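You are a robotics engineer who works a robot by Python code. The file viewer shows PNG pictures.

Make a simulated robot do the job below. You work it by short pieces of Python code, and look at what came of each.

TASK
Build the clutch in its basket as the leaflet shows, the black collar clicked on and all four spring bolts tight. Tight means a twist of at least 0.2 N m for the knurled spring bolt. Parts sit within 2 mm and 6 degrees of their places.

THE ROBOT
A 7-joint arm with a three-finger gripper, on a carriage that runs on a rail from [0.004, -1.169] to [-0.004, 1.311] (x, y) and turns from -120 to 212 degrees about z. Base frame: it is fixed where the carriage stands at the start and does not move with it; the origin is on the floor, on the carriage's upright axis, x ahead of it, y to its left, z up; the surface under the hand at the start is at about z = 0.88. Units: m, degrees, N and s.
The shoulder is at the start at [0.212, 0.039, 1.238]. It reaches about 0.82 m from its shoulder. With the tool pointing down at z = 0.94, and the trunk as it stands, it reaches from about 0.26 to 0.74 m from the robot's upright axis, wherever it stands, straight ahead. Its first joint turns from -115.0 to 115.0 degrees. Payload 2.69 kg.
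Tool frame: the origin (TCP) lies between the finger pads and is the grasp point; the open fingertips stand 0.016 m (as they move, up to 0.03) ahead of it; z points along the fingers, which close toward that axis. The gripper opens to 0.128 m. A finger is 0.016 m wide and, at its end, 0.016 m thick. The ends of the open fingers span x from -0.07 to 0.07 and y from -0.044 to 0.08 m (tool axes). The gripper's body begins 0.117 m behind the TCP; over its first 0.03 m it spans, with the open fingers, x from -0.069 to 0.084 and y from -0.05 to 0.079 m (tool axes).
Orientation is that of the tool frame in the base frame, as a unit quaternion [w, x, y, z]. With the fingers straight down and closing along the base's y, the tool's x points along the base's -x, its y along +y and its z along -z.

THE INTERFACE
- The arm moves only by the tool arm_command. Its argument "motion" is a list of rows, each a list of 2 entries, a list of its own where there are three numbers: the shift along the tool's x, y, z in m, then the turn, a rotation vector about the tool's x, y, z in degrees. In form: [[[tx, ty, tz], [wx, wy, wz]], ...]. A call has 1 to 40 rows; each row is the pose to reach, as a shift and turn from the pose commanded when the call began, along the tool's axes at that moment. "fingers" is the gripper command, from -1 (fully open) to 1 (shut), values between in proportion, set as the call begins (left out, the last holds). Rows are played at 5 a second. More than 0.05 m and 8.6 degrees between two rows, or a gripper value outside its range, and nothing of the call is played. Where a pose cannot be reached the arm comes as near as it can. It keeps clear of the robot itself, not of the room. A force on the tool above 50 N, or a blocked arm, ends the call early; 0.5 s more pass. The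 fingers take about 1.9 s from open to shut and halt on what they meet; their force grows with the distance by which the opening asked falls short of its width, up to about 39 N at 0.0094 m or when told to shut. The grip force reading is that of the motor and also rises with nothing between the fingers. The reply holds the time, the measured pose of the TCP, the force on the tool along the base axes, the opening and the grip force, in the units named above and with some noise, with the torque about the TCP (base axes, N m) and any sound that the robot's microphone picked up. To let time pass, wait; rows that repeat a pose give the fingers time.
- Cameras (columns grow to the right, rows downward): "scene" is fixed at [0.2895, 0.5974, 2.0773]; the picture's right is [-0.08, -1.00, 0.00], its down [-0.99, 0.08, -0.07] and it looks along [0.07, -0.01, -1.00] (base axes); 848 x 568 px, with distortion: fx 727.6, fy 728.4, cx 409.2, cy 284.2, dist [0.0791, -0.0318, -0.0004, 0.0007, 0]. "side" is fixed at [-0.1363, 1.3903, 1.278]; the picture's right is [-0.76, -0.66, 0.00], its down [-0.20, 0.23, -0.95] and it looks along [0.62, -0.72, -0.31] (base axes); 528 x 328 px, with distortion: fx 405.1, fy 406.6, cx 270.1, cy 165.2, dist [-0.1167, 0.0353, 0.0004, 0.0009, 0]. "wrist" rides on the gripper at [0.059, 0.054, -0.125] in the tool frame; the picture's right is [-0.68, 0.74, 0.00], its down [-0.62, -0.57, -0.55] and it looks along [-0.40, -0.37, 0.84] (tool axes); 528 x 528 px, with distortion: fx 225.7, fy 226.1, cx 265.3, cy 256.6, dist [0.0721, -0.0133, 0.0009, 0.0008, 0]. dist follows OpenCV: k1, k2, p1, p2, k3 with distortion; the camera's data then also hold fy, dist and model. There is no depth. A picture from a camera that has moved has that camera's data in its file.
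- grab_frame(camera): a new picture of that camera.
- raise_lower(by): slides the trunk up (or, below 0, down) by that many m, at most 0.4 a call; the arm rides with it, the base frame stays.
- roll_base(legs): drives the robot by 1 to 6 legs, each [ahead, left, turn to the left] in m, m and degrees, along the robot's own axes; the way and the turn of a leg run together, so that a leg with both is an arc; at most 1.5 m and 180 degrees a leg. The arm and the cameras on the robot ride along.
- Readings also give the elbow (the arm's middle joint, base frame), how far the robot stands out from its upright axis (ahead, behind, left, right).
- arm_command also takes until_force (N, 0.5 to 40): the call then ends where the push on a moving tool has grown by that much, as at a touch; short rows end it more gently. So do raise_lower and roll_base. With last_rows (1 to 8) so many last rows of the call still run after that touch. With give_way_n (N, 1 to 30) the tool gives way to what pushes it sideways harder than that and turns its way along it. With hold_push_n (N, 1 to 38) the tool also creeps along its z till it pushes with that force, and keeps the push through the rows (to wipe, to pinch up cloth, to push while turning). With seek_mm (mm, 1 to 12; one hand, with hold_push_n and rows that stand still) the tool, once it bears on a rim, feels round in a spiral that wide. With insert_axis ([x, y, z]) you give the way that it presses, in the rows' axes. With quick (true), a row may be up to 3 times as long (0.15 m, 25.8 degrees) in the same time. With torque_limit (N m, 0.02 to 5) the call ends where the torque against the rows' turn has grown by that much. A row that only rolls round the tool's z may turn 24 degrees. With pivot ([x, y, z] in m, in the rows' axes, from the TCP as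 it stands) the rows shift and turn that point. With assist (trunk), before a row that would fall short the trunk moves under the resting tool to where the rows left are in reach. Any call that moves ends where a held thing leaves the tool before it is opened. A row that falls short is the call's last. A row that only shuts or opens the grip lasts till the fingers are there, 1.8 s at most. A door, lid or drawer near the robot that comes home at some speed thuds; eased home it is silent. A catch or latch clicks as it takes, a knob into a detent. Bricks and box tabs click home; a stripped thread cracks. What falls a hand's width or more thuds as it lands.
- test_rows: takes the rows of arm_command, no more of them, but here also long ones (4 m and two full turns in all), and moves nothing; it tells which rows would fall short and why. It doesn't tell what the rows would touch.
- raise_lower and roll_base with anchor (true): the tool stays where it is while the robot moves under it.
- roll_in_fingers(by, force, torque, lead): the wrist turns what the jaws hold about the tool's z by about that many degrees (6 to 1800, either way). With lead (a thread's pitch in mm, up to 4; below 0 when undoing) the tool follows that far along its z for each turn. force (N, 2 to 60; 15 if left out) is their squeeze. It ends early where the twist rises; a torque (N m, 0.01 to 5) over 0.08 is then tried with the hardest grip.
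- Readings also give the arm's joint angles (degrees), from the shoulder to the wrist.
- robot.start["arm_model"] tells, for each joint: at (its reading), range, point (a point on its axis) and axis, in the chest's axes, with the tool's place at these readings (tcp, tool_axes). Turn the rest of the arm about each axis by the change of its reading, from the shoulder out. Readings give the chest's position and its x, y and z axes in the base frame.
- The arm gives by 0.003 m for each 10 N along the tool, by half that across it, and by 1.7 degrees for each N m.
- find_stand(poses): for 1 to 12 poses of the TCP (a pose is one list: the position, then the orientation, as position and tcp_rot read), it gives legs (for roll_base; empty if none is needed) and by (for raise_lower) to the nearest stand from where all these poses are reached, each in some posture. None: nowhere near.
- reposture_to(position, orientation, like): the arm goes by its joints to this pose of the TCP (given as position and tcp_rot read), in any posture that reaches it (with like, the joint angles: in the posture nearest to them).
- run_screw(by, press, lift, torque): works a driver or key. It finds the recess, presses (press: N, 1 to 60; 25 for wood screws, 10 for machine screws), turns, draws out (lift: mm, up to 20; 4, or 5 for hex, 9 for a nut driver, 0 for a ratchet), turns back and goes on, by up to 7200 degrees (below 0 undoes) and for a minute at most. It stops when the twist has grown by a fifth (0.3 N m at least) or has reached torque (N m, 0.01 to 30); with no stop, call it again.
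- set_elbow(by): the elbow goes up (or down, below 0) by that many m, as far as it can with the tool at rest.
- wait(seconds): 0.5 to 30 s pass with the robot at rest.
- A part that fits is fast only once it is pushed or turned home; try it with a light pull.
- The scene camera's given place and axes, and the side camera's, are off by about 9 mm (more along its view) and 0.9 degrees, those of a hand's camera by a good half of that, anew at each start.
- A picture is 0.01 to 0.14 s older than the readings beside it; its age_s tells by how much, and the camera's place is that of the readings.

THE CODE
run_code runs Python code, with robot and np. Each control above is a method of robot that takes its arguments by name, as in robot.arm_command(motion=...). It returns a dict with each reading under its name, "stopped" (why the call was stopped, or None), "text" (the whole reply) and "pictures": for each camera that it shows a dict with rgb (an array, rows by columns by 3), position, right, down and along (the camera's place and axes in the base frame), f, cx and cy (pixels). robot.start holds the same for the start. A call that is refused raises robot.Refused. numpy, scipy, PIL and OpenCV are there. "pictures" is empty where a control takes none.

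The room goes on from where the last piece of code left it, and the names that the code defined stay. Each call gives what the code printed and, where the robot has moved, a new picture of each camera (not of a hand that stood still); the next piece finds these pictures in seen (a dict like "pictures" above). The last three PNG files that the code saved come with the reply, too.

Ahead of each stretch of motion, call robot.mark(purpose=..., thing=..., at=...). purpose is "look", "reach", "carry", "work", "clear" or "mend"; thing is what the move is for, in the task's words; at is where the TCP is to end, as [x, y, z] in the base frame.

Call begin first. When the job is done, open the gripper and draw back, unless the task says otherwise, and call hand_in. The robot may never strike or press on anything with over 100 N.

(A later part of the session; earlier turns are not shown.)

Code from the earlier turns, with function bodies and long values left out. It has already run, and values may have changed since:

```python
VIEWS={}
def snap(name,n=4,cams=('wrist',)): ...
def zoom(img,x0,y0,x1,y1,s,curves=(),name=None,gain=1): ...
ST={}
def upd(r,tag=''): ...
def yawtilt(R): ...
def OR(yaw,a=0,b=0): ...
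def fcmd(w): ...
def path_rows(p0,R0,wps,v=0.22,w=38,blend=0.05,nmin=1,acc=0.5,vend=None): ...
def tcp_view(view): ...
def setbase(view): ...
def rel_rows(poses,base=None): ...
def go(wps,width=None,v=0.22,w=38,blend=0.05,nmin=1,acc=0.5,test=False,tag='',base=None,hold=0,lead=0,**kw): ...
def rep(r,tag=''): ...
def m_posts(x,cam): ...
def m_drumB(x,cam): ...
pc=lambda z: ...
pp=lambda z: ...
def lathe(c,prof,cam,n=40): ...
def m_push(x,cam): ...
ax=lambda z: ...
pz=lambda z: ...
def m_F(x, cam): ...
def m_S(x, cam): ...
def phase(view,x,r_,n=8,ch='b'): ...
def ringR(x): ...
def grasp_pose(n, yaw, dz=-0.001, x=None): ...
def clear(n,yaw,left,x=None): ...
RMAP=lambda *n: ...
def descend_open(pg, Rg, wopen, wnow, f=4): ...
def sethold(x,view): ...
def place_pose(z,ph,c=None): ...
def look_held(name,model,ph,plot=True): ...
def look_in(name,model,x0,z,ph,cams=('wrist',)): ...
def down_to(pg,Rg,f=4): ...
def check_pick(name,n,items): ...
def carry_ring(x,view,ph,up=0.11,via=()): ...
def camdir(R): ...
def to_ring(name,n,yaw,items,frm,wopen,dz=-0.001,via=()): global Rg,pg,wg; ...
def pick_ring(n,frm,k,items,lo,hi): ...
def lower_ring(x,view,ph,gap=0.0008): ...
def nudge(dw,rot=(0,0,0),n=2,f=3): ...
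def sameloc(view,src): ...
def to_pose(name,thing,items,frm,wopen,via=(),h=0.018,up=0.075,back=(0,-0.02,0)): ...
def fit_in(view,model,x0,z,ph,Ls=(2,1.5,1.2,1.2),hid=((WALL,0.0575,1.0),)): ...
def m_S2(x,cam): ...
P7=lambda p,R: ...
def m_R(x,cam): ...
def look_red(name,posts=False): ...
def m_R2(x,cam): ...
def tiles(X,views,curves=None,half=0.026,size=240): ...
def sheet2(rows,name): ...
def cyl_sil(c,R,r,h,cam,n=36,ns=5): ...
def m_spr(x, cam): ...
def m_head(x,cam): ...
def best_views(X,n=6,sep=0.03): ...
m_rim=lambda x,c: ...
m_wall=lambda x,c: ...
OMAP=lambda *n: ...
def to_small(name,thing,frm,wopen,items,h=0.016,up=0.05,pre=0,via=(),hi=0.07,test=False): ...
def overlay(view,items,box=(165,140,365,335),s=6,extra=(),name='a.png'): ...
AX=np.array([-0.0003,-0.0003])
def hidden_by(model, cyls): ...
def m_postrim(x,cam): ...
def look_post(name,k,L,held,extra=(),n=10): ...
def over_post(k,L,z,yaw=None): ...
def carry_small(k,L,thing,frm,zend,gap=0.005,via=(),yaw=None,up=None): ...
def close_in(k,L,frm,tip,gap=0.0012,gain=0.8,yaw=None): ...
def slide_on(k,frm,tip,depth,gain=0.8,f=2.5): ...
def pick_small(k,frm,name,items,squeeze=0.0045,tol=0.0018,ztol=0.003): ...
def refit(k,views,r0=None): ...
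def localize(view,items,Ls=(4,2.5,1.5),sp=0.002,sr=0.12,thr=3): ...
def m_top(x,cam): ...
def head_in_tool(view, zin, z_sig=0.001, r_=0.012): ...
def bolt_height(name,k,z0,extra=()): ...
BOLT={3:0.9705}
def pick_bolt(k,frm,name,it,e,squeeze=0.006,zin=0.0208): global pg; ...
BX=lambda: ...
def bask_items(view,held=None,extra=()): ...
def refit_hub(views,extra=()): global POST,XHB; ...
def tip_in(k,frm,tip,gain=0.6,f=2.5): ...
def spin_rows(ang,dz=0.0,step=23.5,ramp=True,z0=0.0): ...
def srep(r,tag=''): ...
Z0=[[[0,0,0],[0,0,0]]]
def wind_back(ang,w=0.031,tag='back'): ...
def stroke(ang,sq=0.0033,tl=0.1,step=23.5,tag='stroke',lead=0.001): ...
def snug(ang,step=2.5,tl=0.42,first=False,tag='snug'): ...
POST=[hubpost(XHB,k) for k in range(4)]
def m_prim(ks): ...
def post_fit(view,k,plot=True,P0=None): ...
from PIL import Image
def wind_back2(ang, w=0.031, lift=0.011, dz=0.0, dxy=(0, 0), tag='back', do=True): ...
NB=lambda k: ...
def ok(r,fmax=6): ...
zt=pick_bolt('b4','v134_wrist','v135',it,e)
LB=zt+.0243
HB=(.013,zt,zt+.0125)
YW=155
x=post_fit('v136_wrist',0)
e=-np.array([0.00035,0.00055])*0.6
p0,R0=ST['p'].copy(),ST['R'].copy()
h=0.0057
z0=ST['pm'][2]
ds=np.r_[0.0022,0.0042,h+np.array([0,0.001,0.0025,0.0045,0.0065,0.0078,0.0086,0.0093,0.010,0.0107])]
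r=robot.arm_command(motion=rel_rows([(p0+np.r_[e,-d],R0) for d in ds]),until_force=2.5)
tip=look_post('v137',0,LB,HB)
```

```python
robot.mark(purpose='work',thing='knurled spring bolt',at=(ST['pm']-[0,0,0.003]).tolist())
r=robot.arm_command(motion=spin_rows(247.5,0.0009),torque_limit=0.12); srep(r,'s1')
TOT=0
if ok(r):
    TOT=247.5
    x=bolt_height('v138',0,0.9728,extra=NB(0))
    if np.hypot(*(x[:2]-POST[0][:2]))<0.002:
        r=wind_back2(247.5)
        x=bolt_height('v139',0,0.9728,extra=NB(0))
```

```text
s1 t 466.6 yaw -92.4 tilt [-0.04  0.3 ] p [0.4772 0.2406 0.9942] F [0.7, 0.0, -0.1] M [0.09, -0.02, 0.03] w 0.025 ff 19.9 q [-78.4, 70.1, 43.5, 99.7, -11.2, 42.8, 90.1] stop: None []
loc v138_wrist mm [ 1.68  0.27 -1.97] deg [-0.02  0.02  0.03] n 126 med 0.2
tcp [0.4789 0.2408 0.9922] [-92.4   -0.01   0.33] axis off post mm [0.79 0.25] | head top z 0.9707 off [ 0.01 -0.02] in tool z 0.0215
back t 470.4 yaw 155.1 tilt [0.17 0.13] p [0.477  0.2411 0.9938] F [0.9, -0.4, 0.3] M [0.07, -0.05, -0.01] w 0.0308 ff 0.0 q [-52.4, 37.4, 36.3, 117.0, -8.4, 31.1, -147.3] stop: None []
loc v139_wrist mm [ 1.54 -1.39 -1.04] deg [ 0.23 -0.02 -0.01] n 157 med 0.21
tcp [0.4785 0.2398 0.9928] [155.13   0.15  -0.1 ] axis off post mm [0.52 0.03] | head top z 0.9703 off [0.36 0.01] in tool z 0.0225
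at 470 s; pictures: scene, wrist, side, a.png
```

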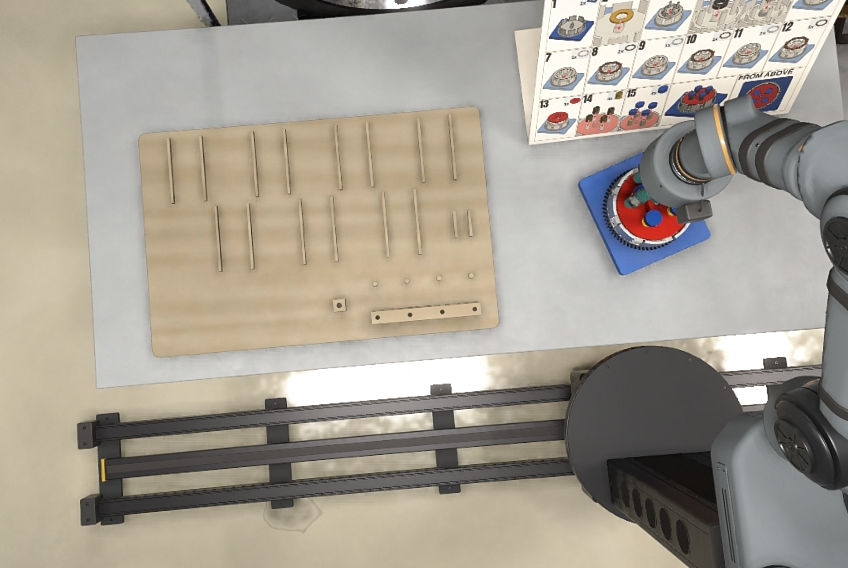

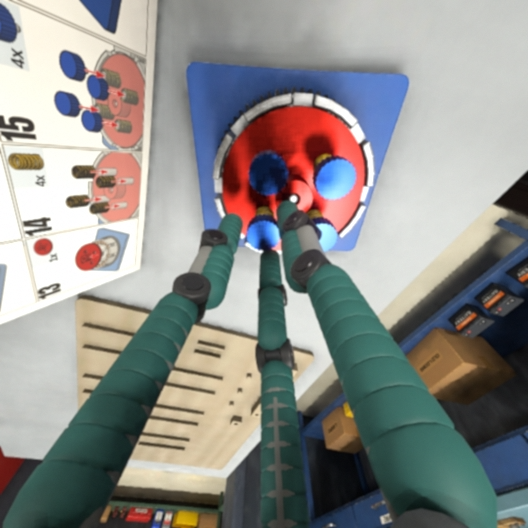

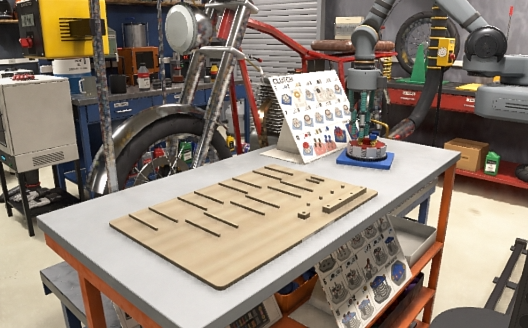

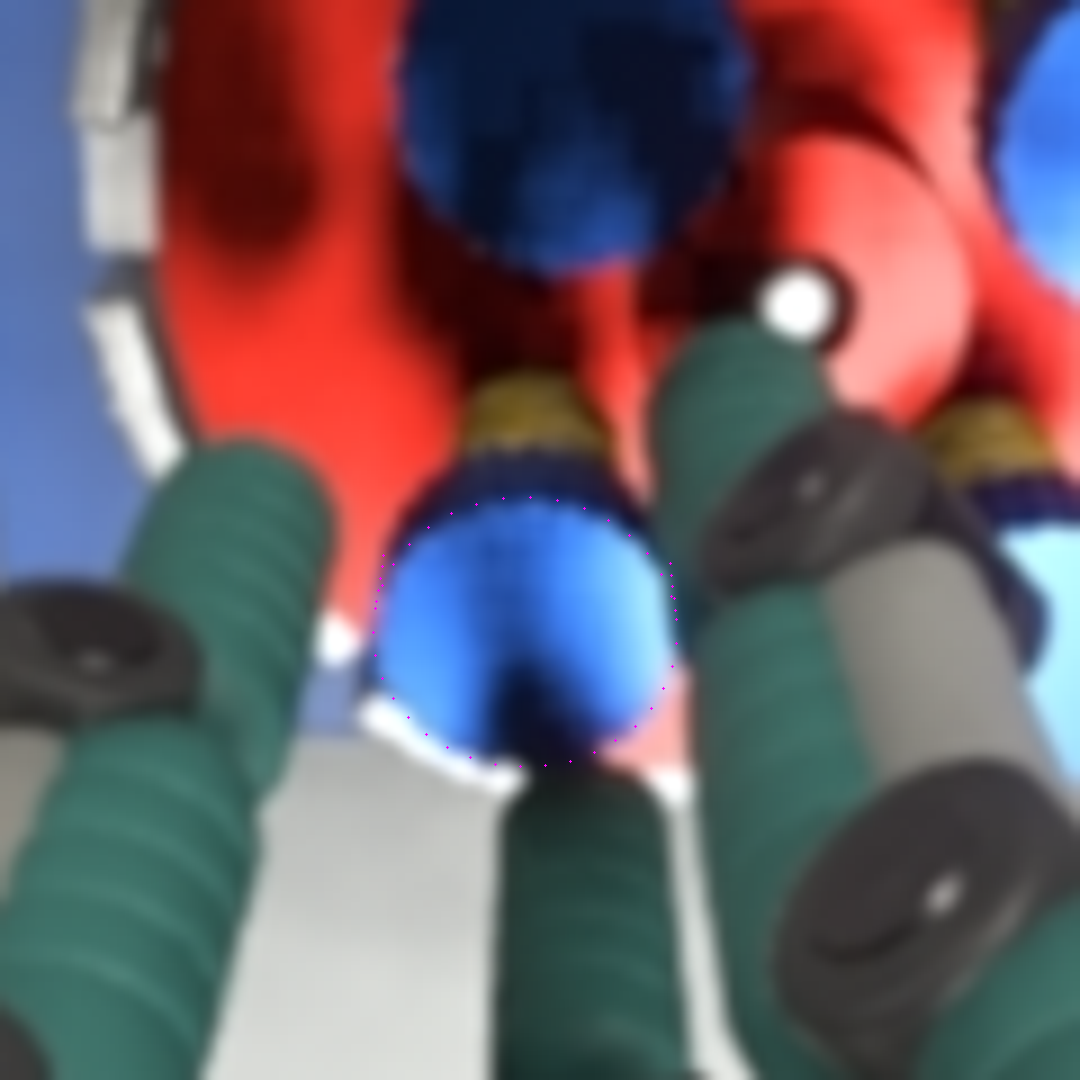

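```python
r=stroke(247.5,tag='s2')
if ok(r):
    TOT+=247.5; r=wind_back2(247.5)
    if ok(r,2.5):
        r=stroke(247.5,tag='s3')
        if ok(r):
            TOT+=247.5; r=wind_back2(247.5)
            if ok(r,2.5):
                r=stroke(247.5,sq=0.0045,tl=0.19,tag='s4')
                if ok(r): TOT+=247.5
print(TOT)
x=bolt_height('v140',0,0.9708,extra=NB(0))
```

```text
s2 t 473.6 yaw -92.4 tilt [-0.04  0.1 ] p [0.4784 0.2412 0.9924] F [-0.8, -0.3, -0.7] M [0.01, 0.0, 0.0] w 0.0253 ff 13.4 q [-78.6, 70.5, 44.1, 99.5, -10.9, 42.2, 90.0] stop: None []
back t 477.4 yaw 155.2 tilt [0.16 0.35] p [0.4759 0.2404 0.9932] F [0.5, 0.8, 0.8] M [-0.03, 0.03, 0.01] w 0.0311 ff 0.1 q [-51.1, 35.4, 36.3, 117.7, -8.4, 30.2, -146.2] stop: None []
s3 t 480.8 yaw -92.5 tilt [0.04 0.35] p [0.4772 0.2414 0.9914] F [-0.6, -2.2, -0.1] M [-0.1, 0.03, 0.01] w 0.0248 ff 10.1 q [-78.7, 70.4, 44.0, 99.2, -11.3, 42.9, 90.2] stop: None []
back t 484.6 yaw 155.0 tilt [0.03 0.27] p [0.4765 0.2418 0.9933] F [0.6, 0.5, 0.5] M [-0.01, -0.02, 0.0] w 0.0308 ff 0.0 q [-52.1, 36.8, 36.4, 117.4, -8.4, 30.3, -146.6] stop: None []
s4 t 488.1 yaw -92.5 tilt [-0.09  0.14] p [0.4776 0.2414 0.9915] F [-0.8, 0.0, 0.7] M [0.0, -0.04, 0.01] w 0.0247 ff 14.4 q [-77.8, 69.5, 43.6, 100.3, -10.7, 41.9, 90.1] stop: None []
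990.0
loc v140_wrist mm [ 1.25 -0.75 -1.64] deg [-0.02  0.01  0.03] n 125 med 0.2
tcp [0.4789 0.2406 0.9899] [-92.44  -0.08   0.15] axis off post mm [0.77 0.12] | head top z 0.9690 off [ 0.03 -0.04] in tool z 0.0209
at 488 s; pictures: scene, wrist, side, a.png
```

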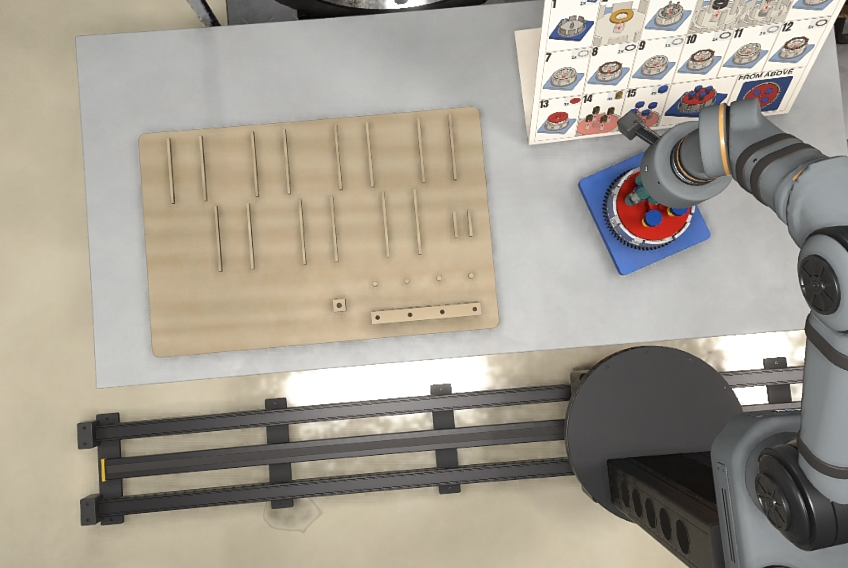

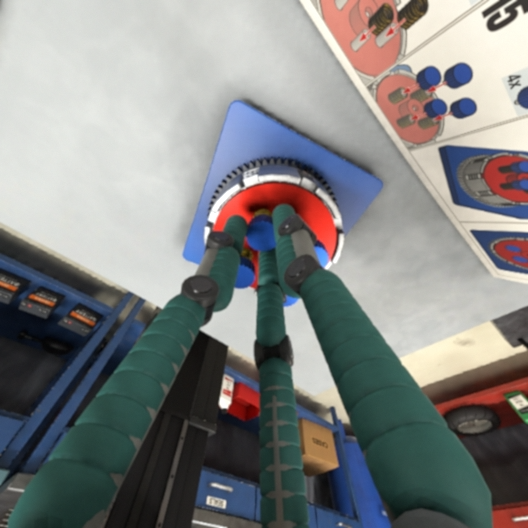

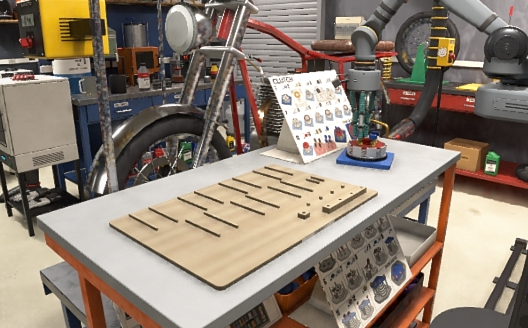

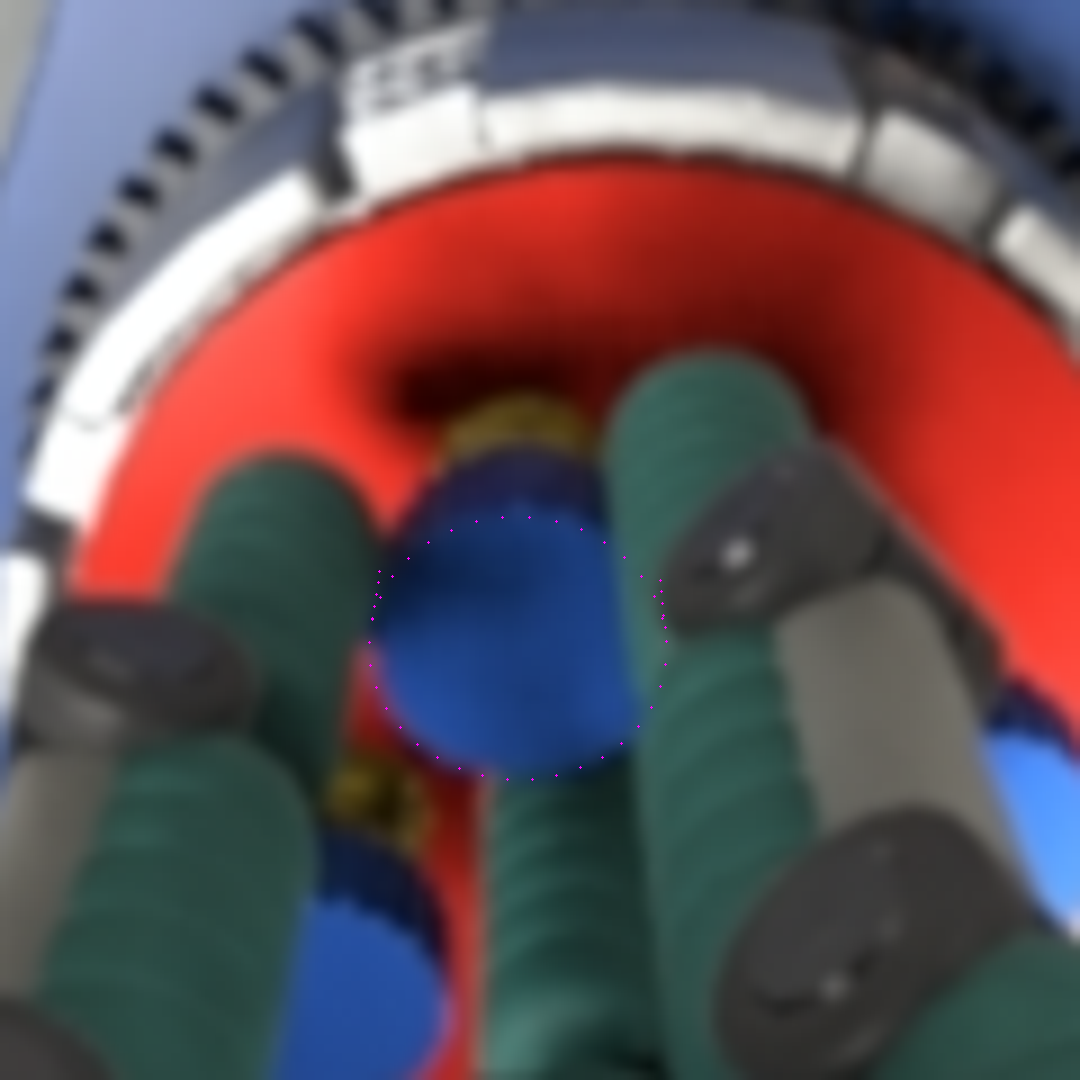

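```python
r=wind_back2(247.5)
if ok(r,2.5):
    y0=yawtilt(ST['R'])[0]
    angs=np.r_[8,22,38,54,68,79,88,95,101,106,110,np.arange(113.5,175,3.4)]
    rows=Z0+[[[0,0,0.001*a/360],[0,0,float(a)]] for a in angs]
    r=robot.arm_command(motion=rows,fingers=fcmd(0.0244-0.0095),torque_limit=0.30); srep(r,'s5')
    print('turned',(y0-yawtilt(ST['R'])[0])%360)
```

```text
back t 491.9 yaw 154.9 tilt [0.2  0.36] p [0.4759 0.2406 0.9904] F [0.8, 0.3, 0.5] M [-0.01, 0.0, 0.03] w 0.0309 ff 0.0 q [-53.8, 39.3, 37.1, 116.3, -8.5, 30.9, -147.4] stop: None []
s5 t 497.3 yaw 43.1 tilt [ 0.09 -0.09] p [0.4769 0.2408 0.9912] F [-0.2, 0.7, -0.2] M [0.01, -0.01, -0.05] w 0.0244 ff 33.0 q [-66.0, 55.4, 40.1, 109.0, -9.3, 36.2, -41.5] stop: stopped in row 14: the torque grew by the amount asked; the commanded pose is now the measured one []
turned 111.76082994907037
at 497 s; pictures: scene, wrist, side
```

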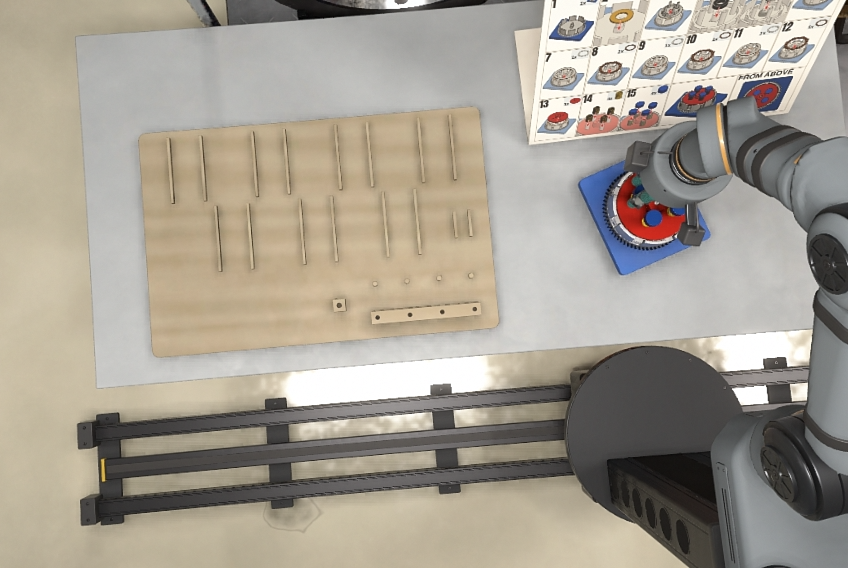

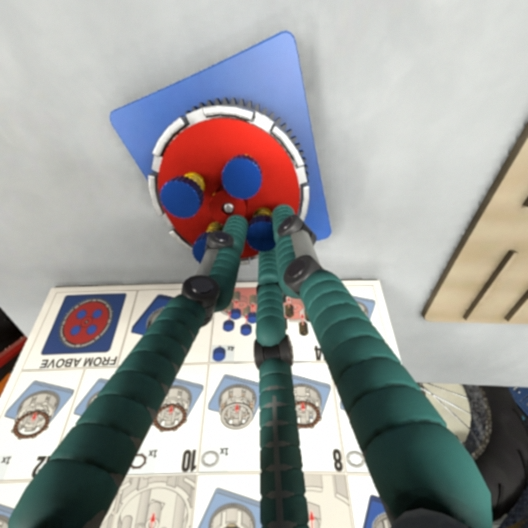

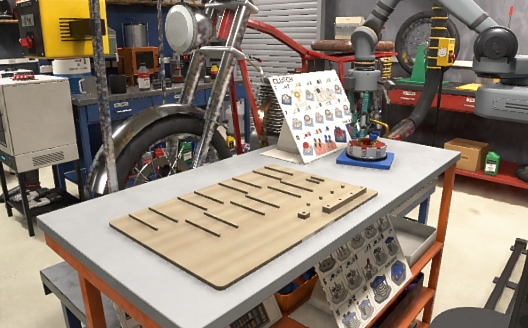

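```python
y0=yawtilt(ST['R'])[0]
r=robot.arm_command(motion=[[[0,0,0],[0,0,a]] for a in (1.5,3,3,3)],torque_limit=0.55); srep(r,'check')
print('turned',(y0-yawtilt(ST['R'])[0]))
BOLT[0]=.9703
snap('v141',12,('wrist','scene')); v='v141_wrist'; localize(v,bask_items(v,None,())); p,R=tcp_view(v); print(p,yawtilt(R), (p+R@np.r_[AX,0.025]-POST[0])*1000)
```

```text
check t 498.5 yaw 41.1 tilt [ 0.09 -0.13] p [0.477  0.2421 0.9905] F [1.0, 0.1, 0.1] M [0.01, -0.05, 0.37] w 0.0246 ff 32.9 q [-66.1, 55.6, 40.1, 108.9, -9.3, 36.2, -39.4] stop: None []
turned 2.0291548123174223
loc v141_wrist mm [ 0.27 -2.   -0.9 ] deg [ 0.02 -0.36  0.08] n 145 med 0.12
[0.4773 0.2401 0.9896] [41.1606 -0.2636 -0.1471] [ 0.028  -0.0072  6.0413]
at 499 s; pictures: scene, wrist, side
```

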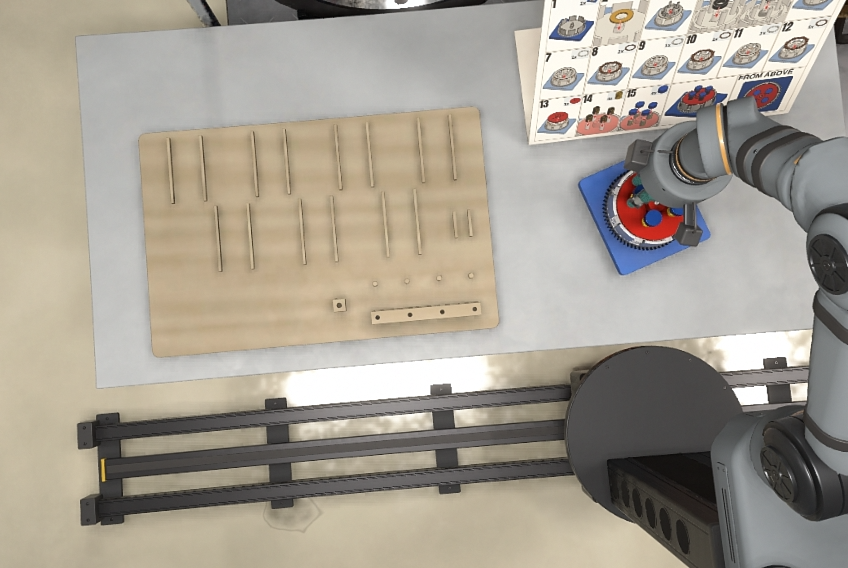

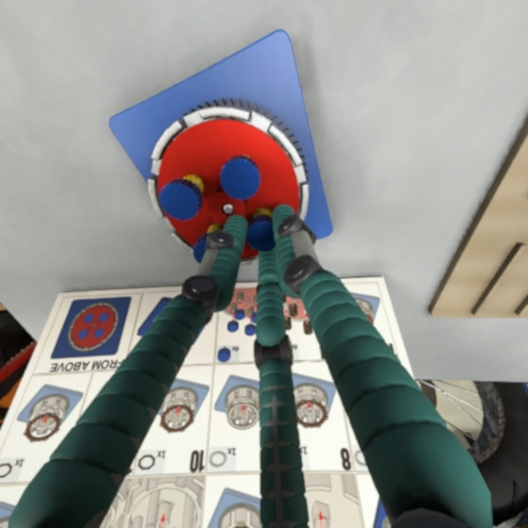

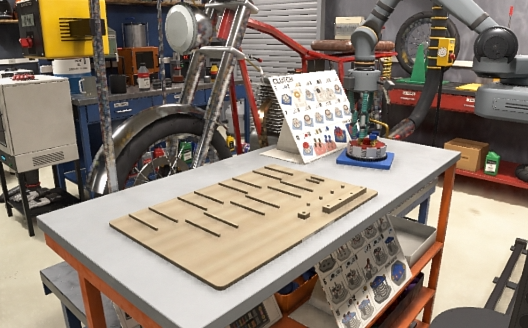

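```python
setbase('v141_wrist'); p0,R0=ST['p'].copy(),ST['R'].copy()
Rg=OR(66); pg=np.r_[POST[3][:2],0.9703+0.0212]-Rg@np.r_[AX,0]
robot.mark(purpose='clear',thing='knurled spring bolt',at=(p0+[0,0,0.014]).tolist())
r=robot.arm_command(motion=Z0+[[[0,0,-0.005],[0,0,-1]],[[0,0,-0.015],[0,0,-1]]],fingers=fcmd(0.032)); srep(r,'off')
if ok(r,3):
    robot.mark(purpose='reach',thing='knurled spring bolt',at=pg.tolist())
    r=go([(np.r_[p0[:2],1.018],R0),(np.r_[pg[:2],1.018],Rg),(pg+[0,0,0.014],Rg)],blend=[0.008,0.008],base=(p0+[0,0,0.015],R0),v=0.12)
    x=bolt_height('v142',3,0.9703,extra=NB(3))
    p,R=tcp_view('v142_wrist'); it,e=head_in_tool('v142_wrist',p[2]-0.9703)
```

```text
off t 499.9 yaw 41.3 tilt [ 0.13 -0.08] p [0.4771 0.2399 1.0056] F [0.1, -0.6, 0.5] M [-0.05, 0.0, 0.0] w 0.0317 ff 0.0 q [-65.5, 54.9, 37.7, 109.1, -10.0, 38.8, -40.3] stop: None []
 t 501.4 pos [0.4902 0.201  1.0085] cam-tcp [0.4896 0.2019 1.0077] yaw/tilt [66.19  0.36 -0.05] F [-0.4, -0.3, 0.2] M [0.0, 0.0, 0.02] w 0.0317 ff 0.1 stop: 
    ["joints allow a turn about the tool's z of: [250.0, -110.0]", 'stops so far: 1, the hardest at 62 N']
    err mm [-0.6  1.6  2.2] deg [0.05 0.36 0.19] q [-57.9, 51.9, 36.4, 111.5, -9.7, 37.7, -69.7] rows 6
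loc v142_wrist mm [ 1.3  -2.38 -1.98] deg [ 0.19 -0.32  0.06] n 158 med 0.21
tcp [0.4909 0.1995 1.0057] [66.25  0.04 -0.24] axis off post mm [ 0.67 -0.66] | head top z 0.9718 off [ 0.02 -0.7 ] in tool z 0.0339
head in tool mm [-0.51 -0.38 35.51] r 11.59 | world shift to centre [0.15 0.16]
at 501 s; pictures: scene, wrist, side, a.png
```

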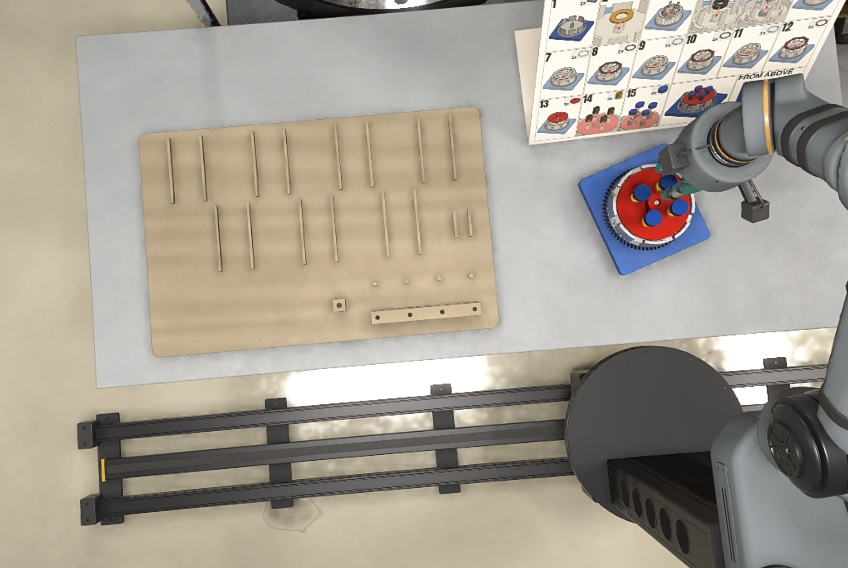

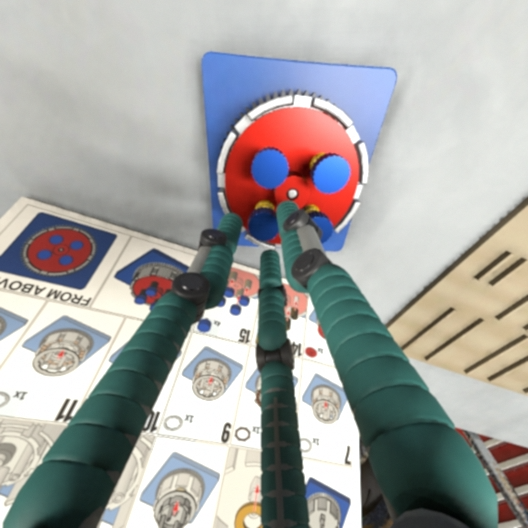

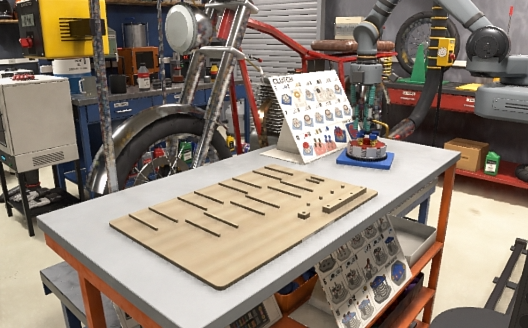

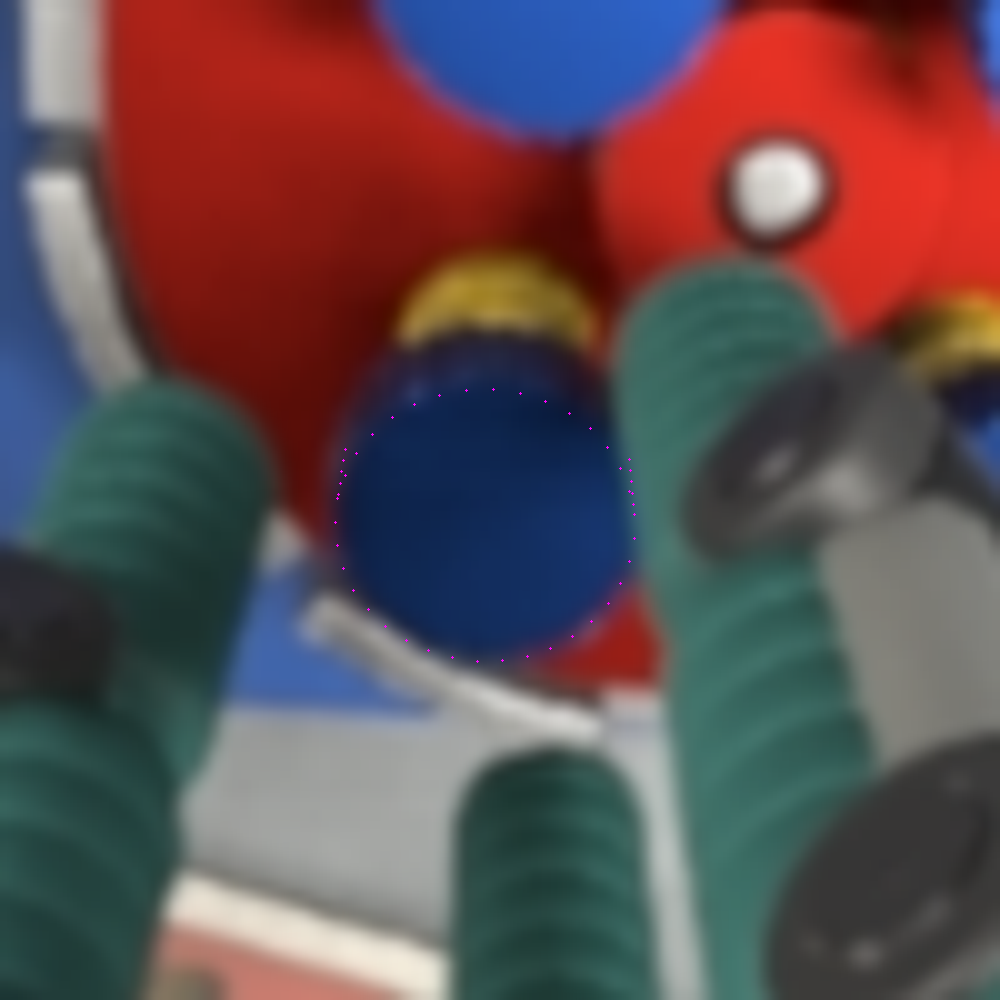

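```python
setbase('v142_wrist'); pg=ST['p']+np.r_[0,0.0002,-0.0142]
r=down_to(pg,ST['R'].copy(),f=2.5)
if not r['stopped']:
    robot.mark(purpose='work',thing='knurled spring bolt',at=ST['pm'].tolist())
    y0=yawtilt(ST['R'])[0]
    r=robot.arm_command(motion=Z0+[[[0,0,0],[0,0,a]] for a in (1.3,2.6,2.6,2.6)],fingers=fcmd(0.0244-0.0095),torque_limit=0.55); srep(r,'check')
    print('turned',(y0-yawtilt(ST['R'])[0]))
```

```text
t 502.7 pos [0.4906 0.2008 0.9947] cam-tcp [0.49   0.2012 0.993 ] yaw/tilt [66.17  0.34 -0.08] F [-0.7, -0.7, 0.3] M [-0.01, -0.02, 0.0] w 0.0317 ff 0.0 stop: 
    ["joints allow a turn about the tool's z of: [250.0, -110.0]", 'stops so far: 1, the hardest at 62 N']
check t 505.3 yaw 64.1 tilt [ 0.2  -0.09] p [0.491  0.2006 0.9932] F [-0.3, -0.1, 0.1] M [0.0, -0.02, 0.43] w 0.0248 ff 35.1 q [-58.5, 52.5, 38.6, 111.8, -9.1, 34.7, -66.5] stop: None []
turned 2.039265997257985
at 505 s; pictures: scene, wrist, side
```

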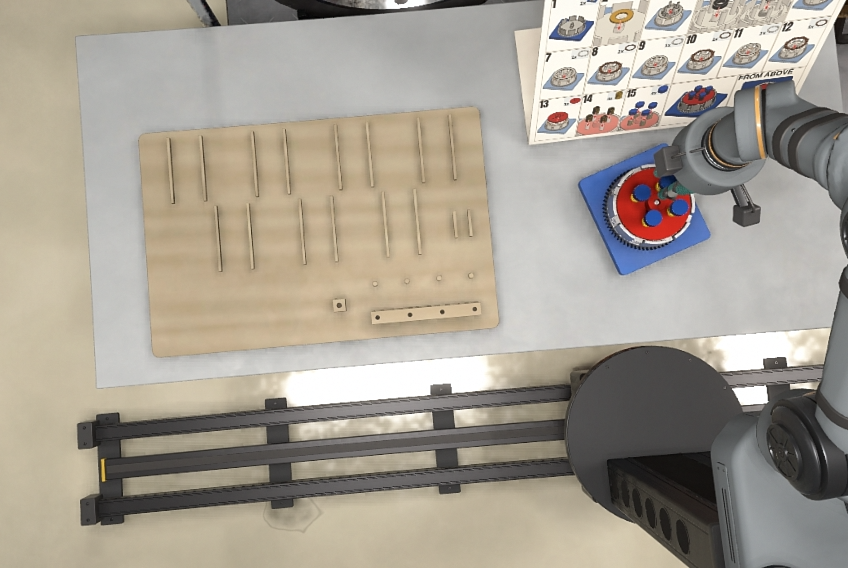

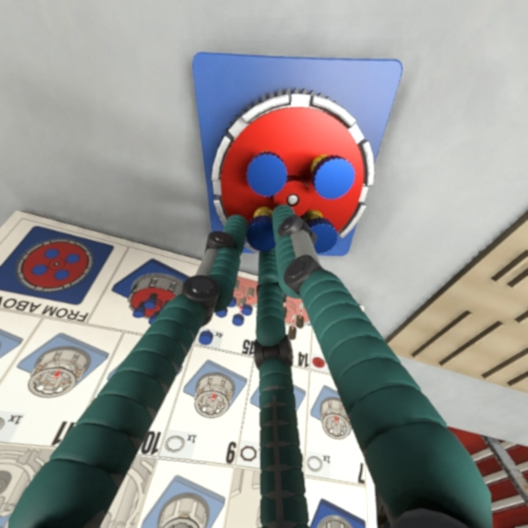

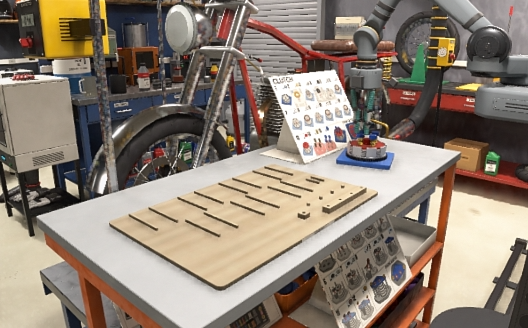

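```python
p0,R0=ST['p'].copy(),ST['R'].copy(); pe=np.array([0.43,0.09,1.13])
robot.mark(purpose='clear',thing='knurled spring bolt',at=pe.tolist())
wps=[(p0+[0,0,0.09],R0),(pe,R0)]
go(wps,blend=[0.05],base=(p0+[0,0,0.022],R0),test=True)
r=robot.arm_command(motion=Z0+[[[0,0,-0.005],[0,0,-1]],[[0,0,-0.013],[0,0,-1]],[[0,0,-0.022],[0,0,-1]]],fingers=fcmd(0.032)); srep(r,'off')
if ok(r,3):
    r=go(wps,width=0.128,blend=[0.05],base=(p0+[0,0,0.022],R0))
snap('v143',16,('wrist','scene','side'))
zoom(VIEWS['v143_scene']['rgb'],570,130,730,290,6,[],name='a.png')
zoom(VIEWS['v143_side']['rgb'],325,115,405,175,12,[],name='b.png')
```

```text
NOT MOVED 7 every row is in reach
off t 506.8 yaw 64.5 tilt [0.1  0.04] p [0.4898 0.201  1.0149] F [0.6, -0.2, 0.1] M [-0.06, 0.01, 0.04] w 0.0314 ff 0.1 q [-57.7, 51.5, 35.0, 111.7, -10.2, 38.9, -67.8] stop: None []
 t 508.6 pos [0.4301 0.0913 1.1308] cam-tcp [0.4296 0.0903 1.1304] yaw/tilt [64.66  0.25  0.02] F [-0.7, -0.3, 0.8] M [0.02, 0.01, -0.01] w 0.1273 ff 0.1 stop: 
    ["joints allow a turn about the tool's z of: [270.0, -90.0]", 'stops so far: 1, the hardest at 62 N']
    err mm [-0.4  0.3  0.4] deg [-0.11  0.05  0.52] q [-49.0, 61.1, 8.0, 122.5, -15.8, 57.9, -91.7] rows 7
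at 509 s; pictures: scene, wrist, side, a.png, b.png
```

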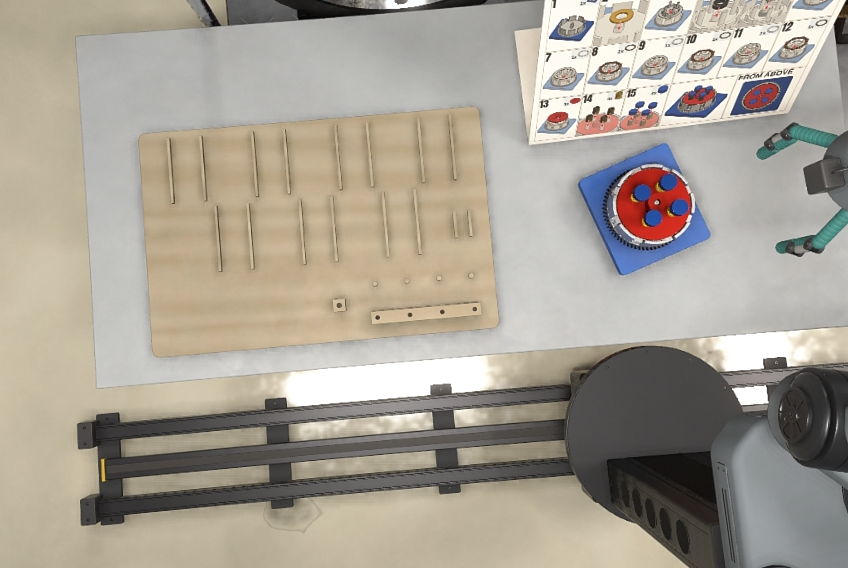

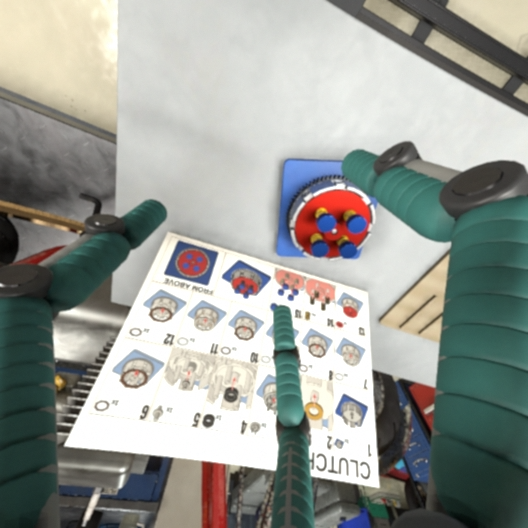

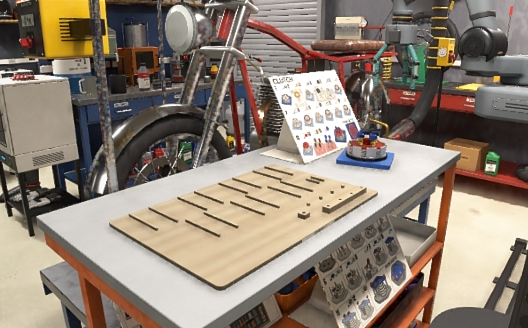

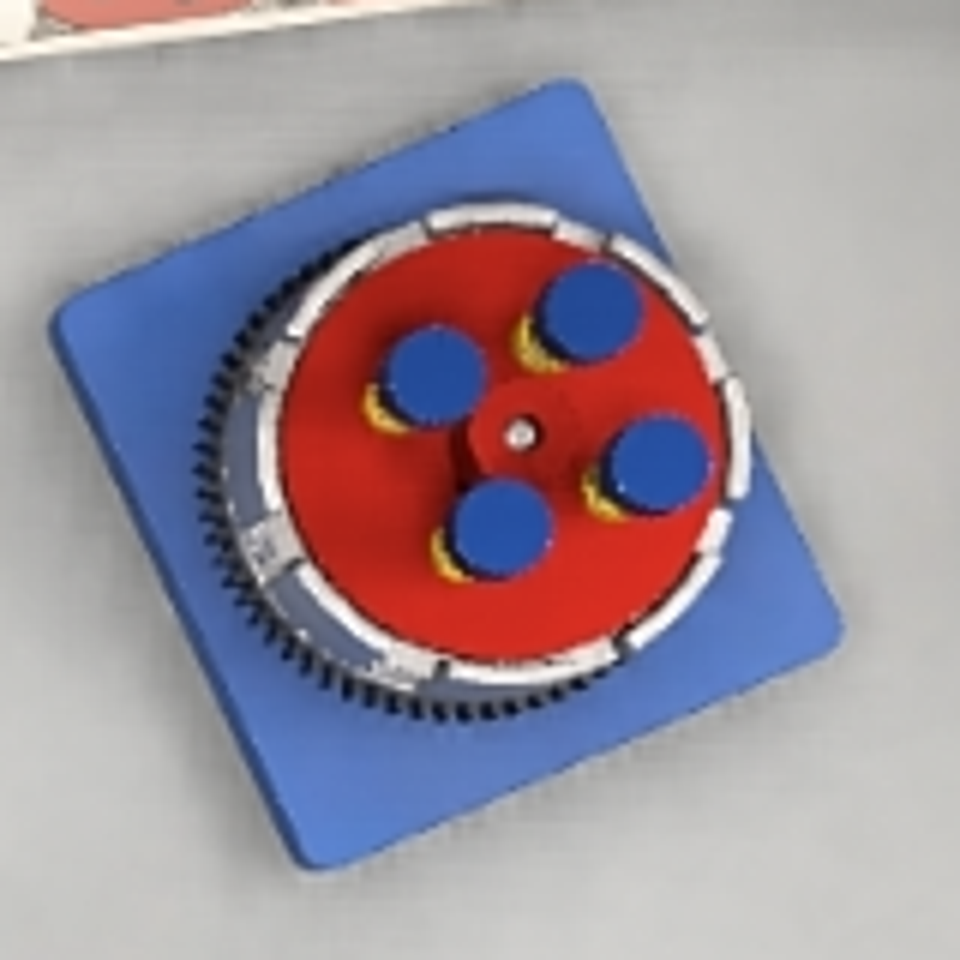

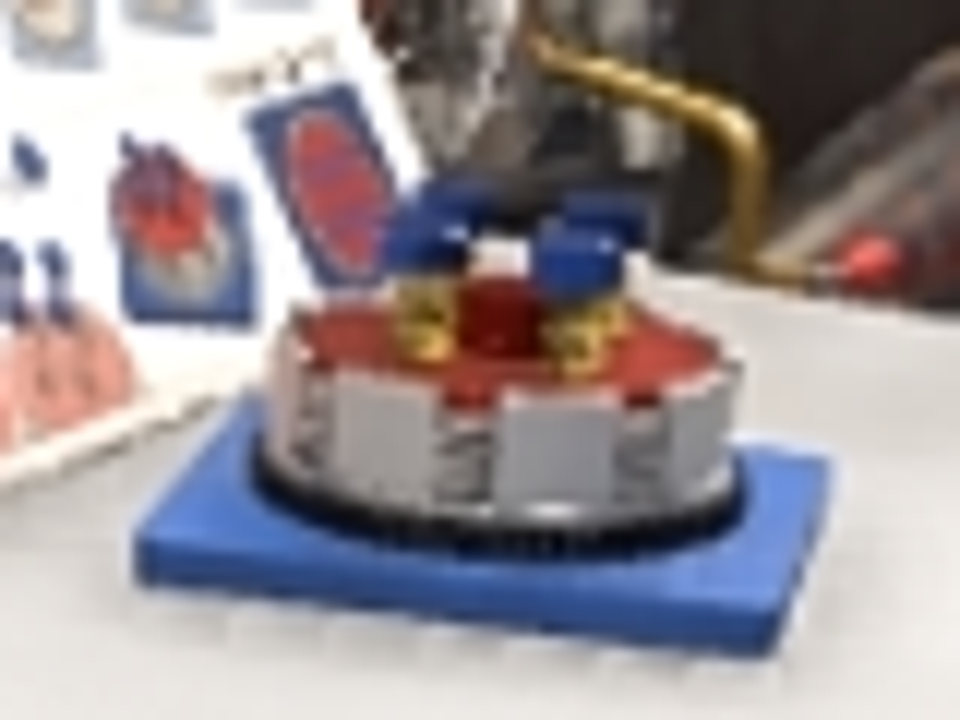

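```python
a=robot.start['pictures']['scene']['rgb']; b=VIEWS['v143_scene']['rgb']
Image.fromarray(np.vstack([a[:420],b[:420]])).save('a.png')
a=robot.start['pictures']['side']['rgb']; b=VIEWS['v143_side']['rgb']
Image.fromarray(np.vstack([a,b])).resize((792,984)).save('b.png')
```

```text
at 509 s; pictures: a.png, b.png
```

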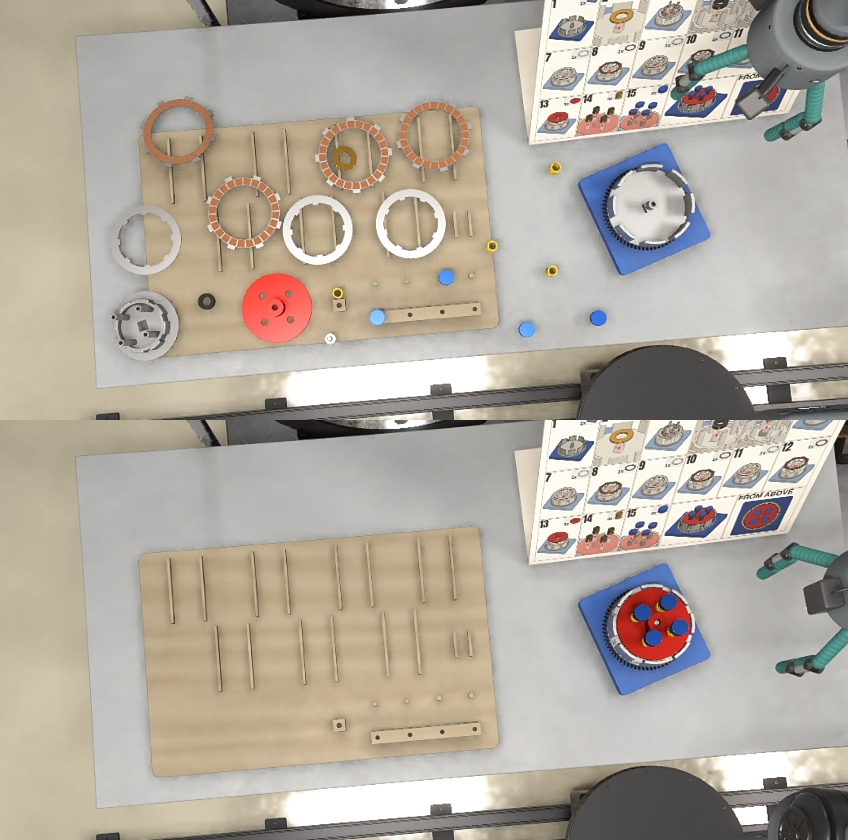

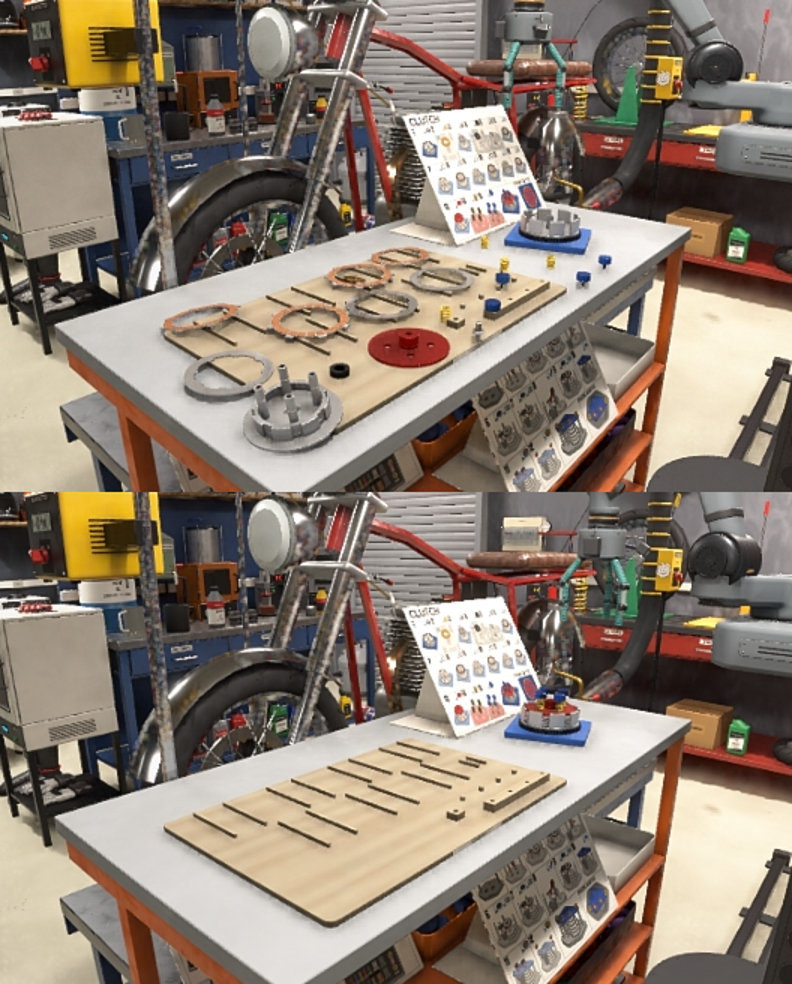

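Request:
hand_in()

```text
Handed in.
```

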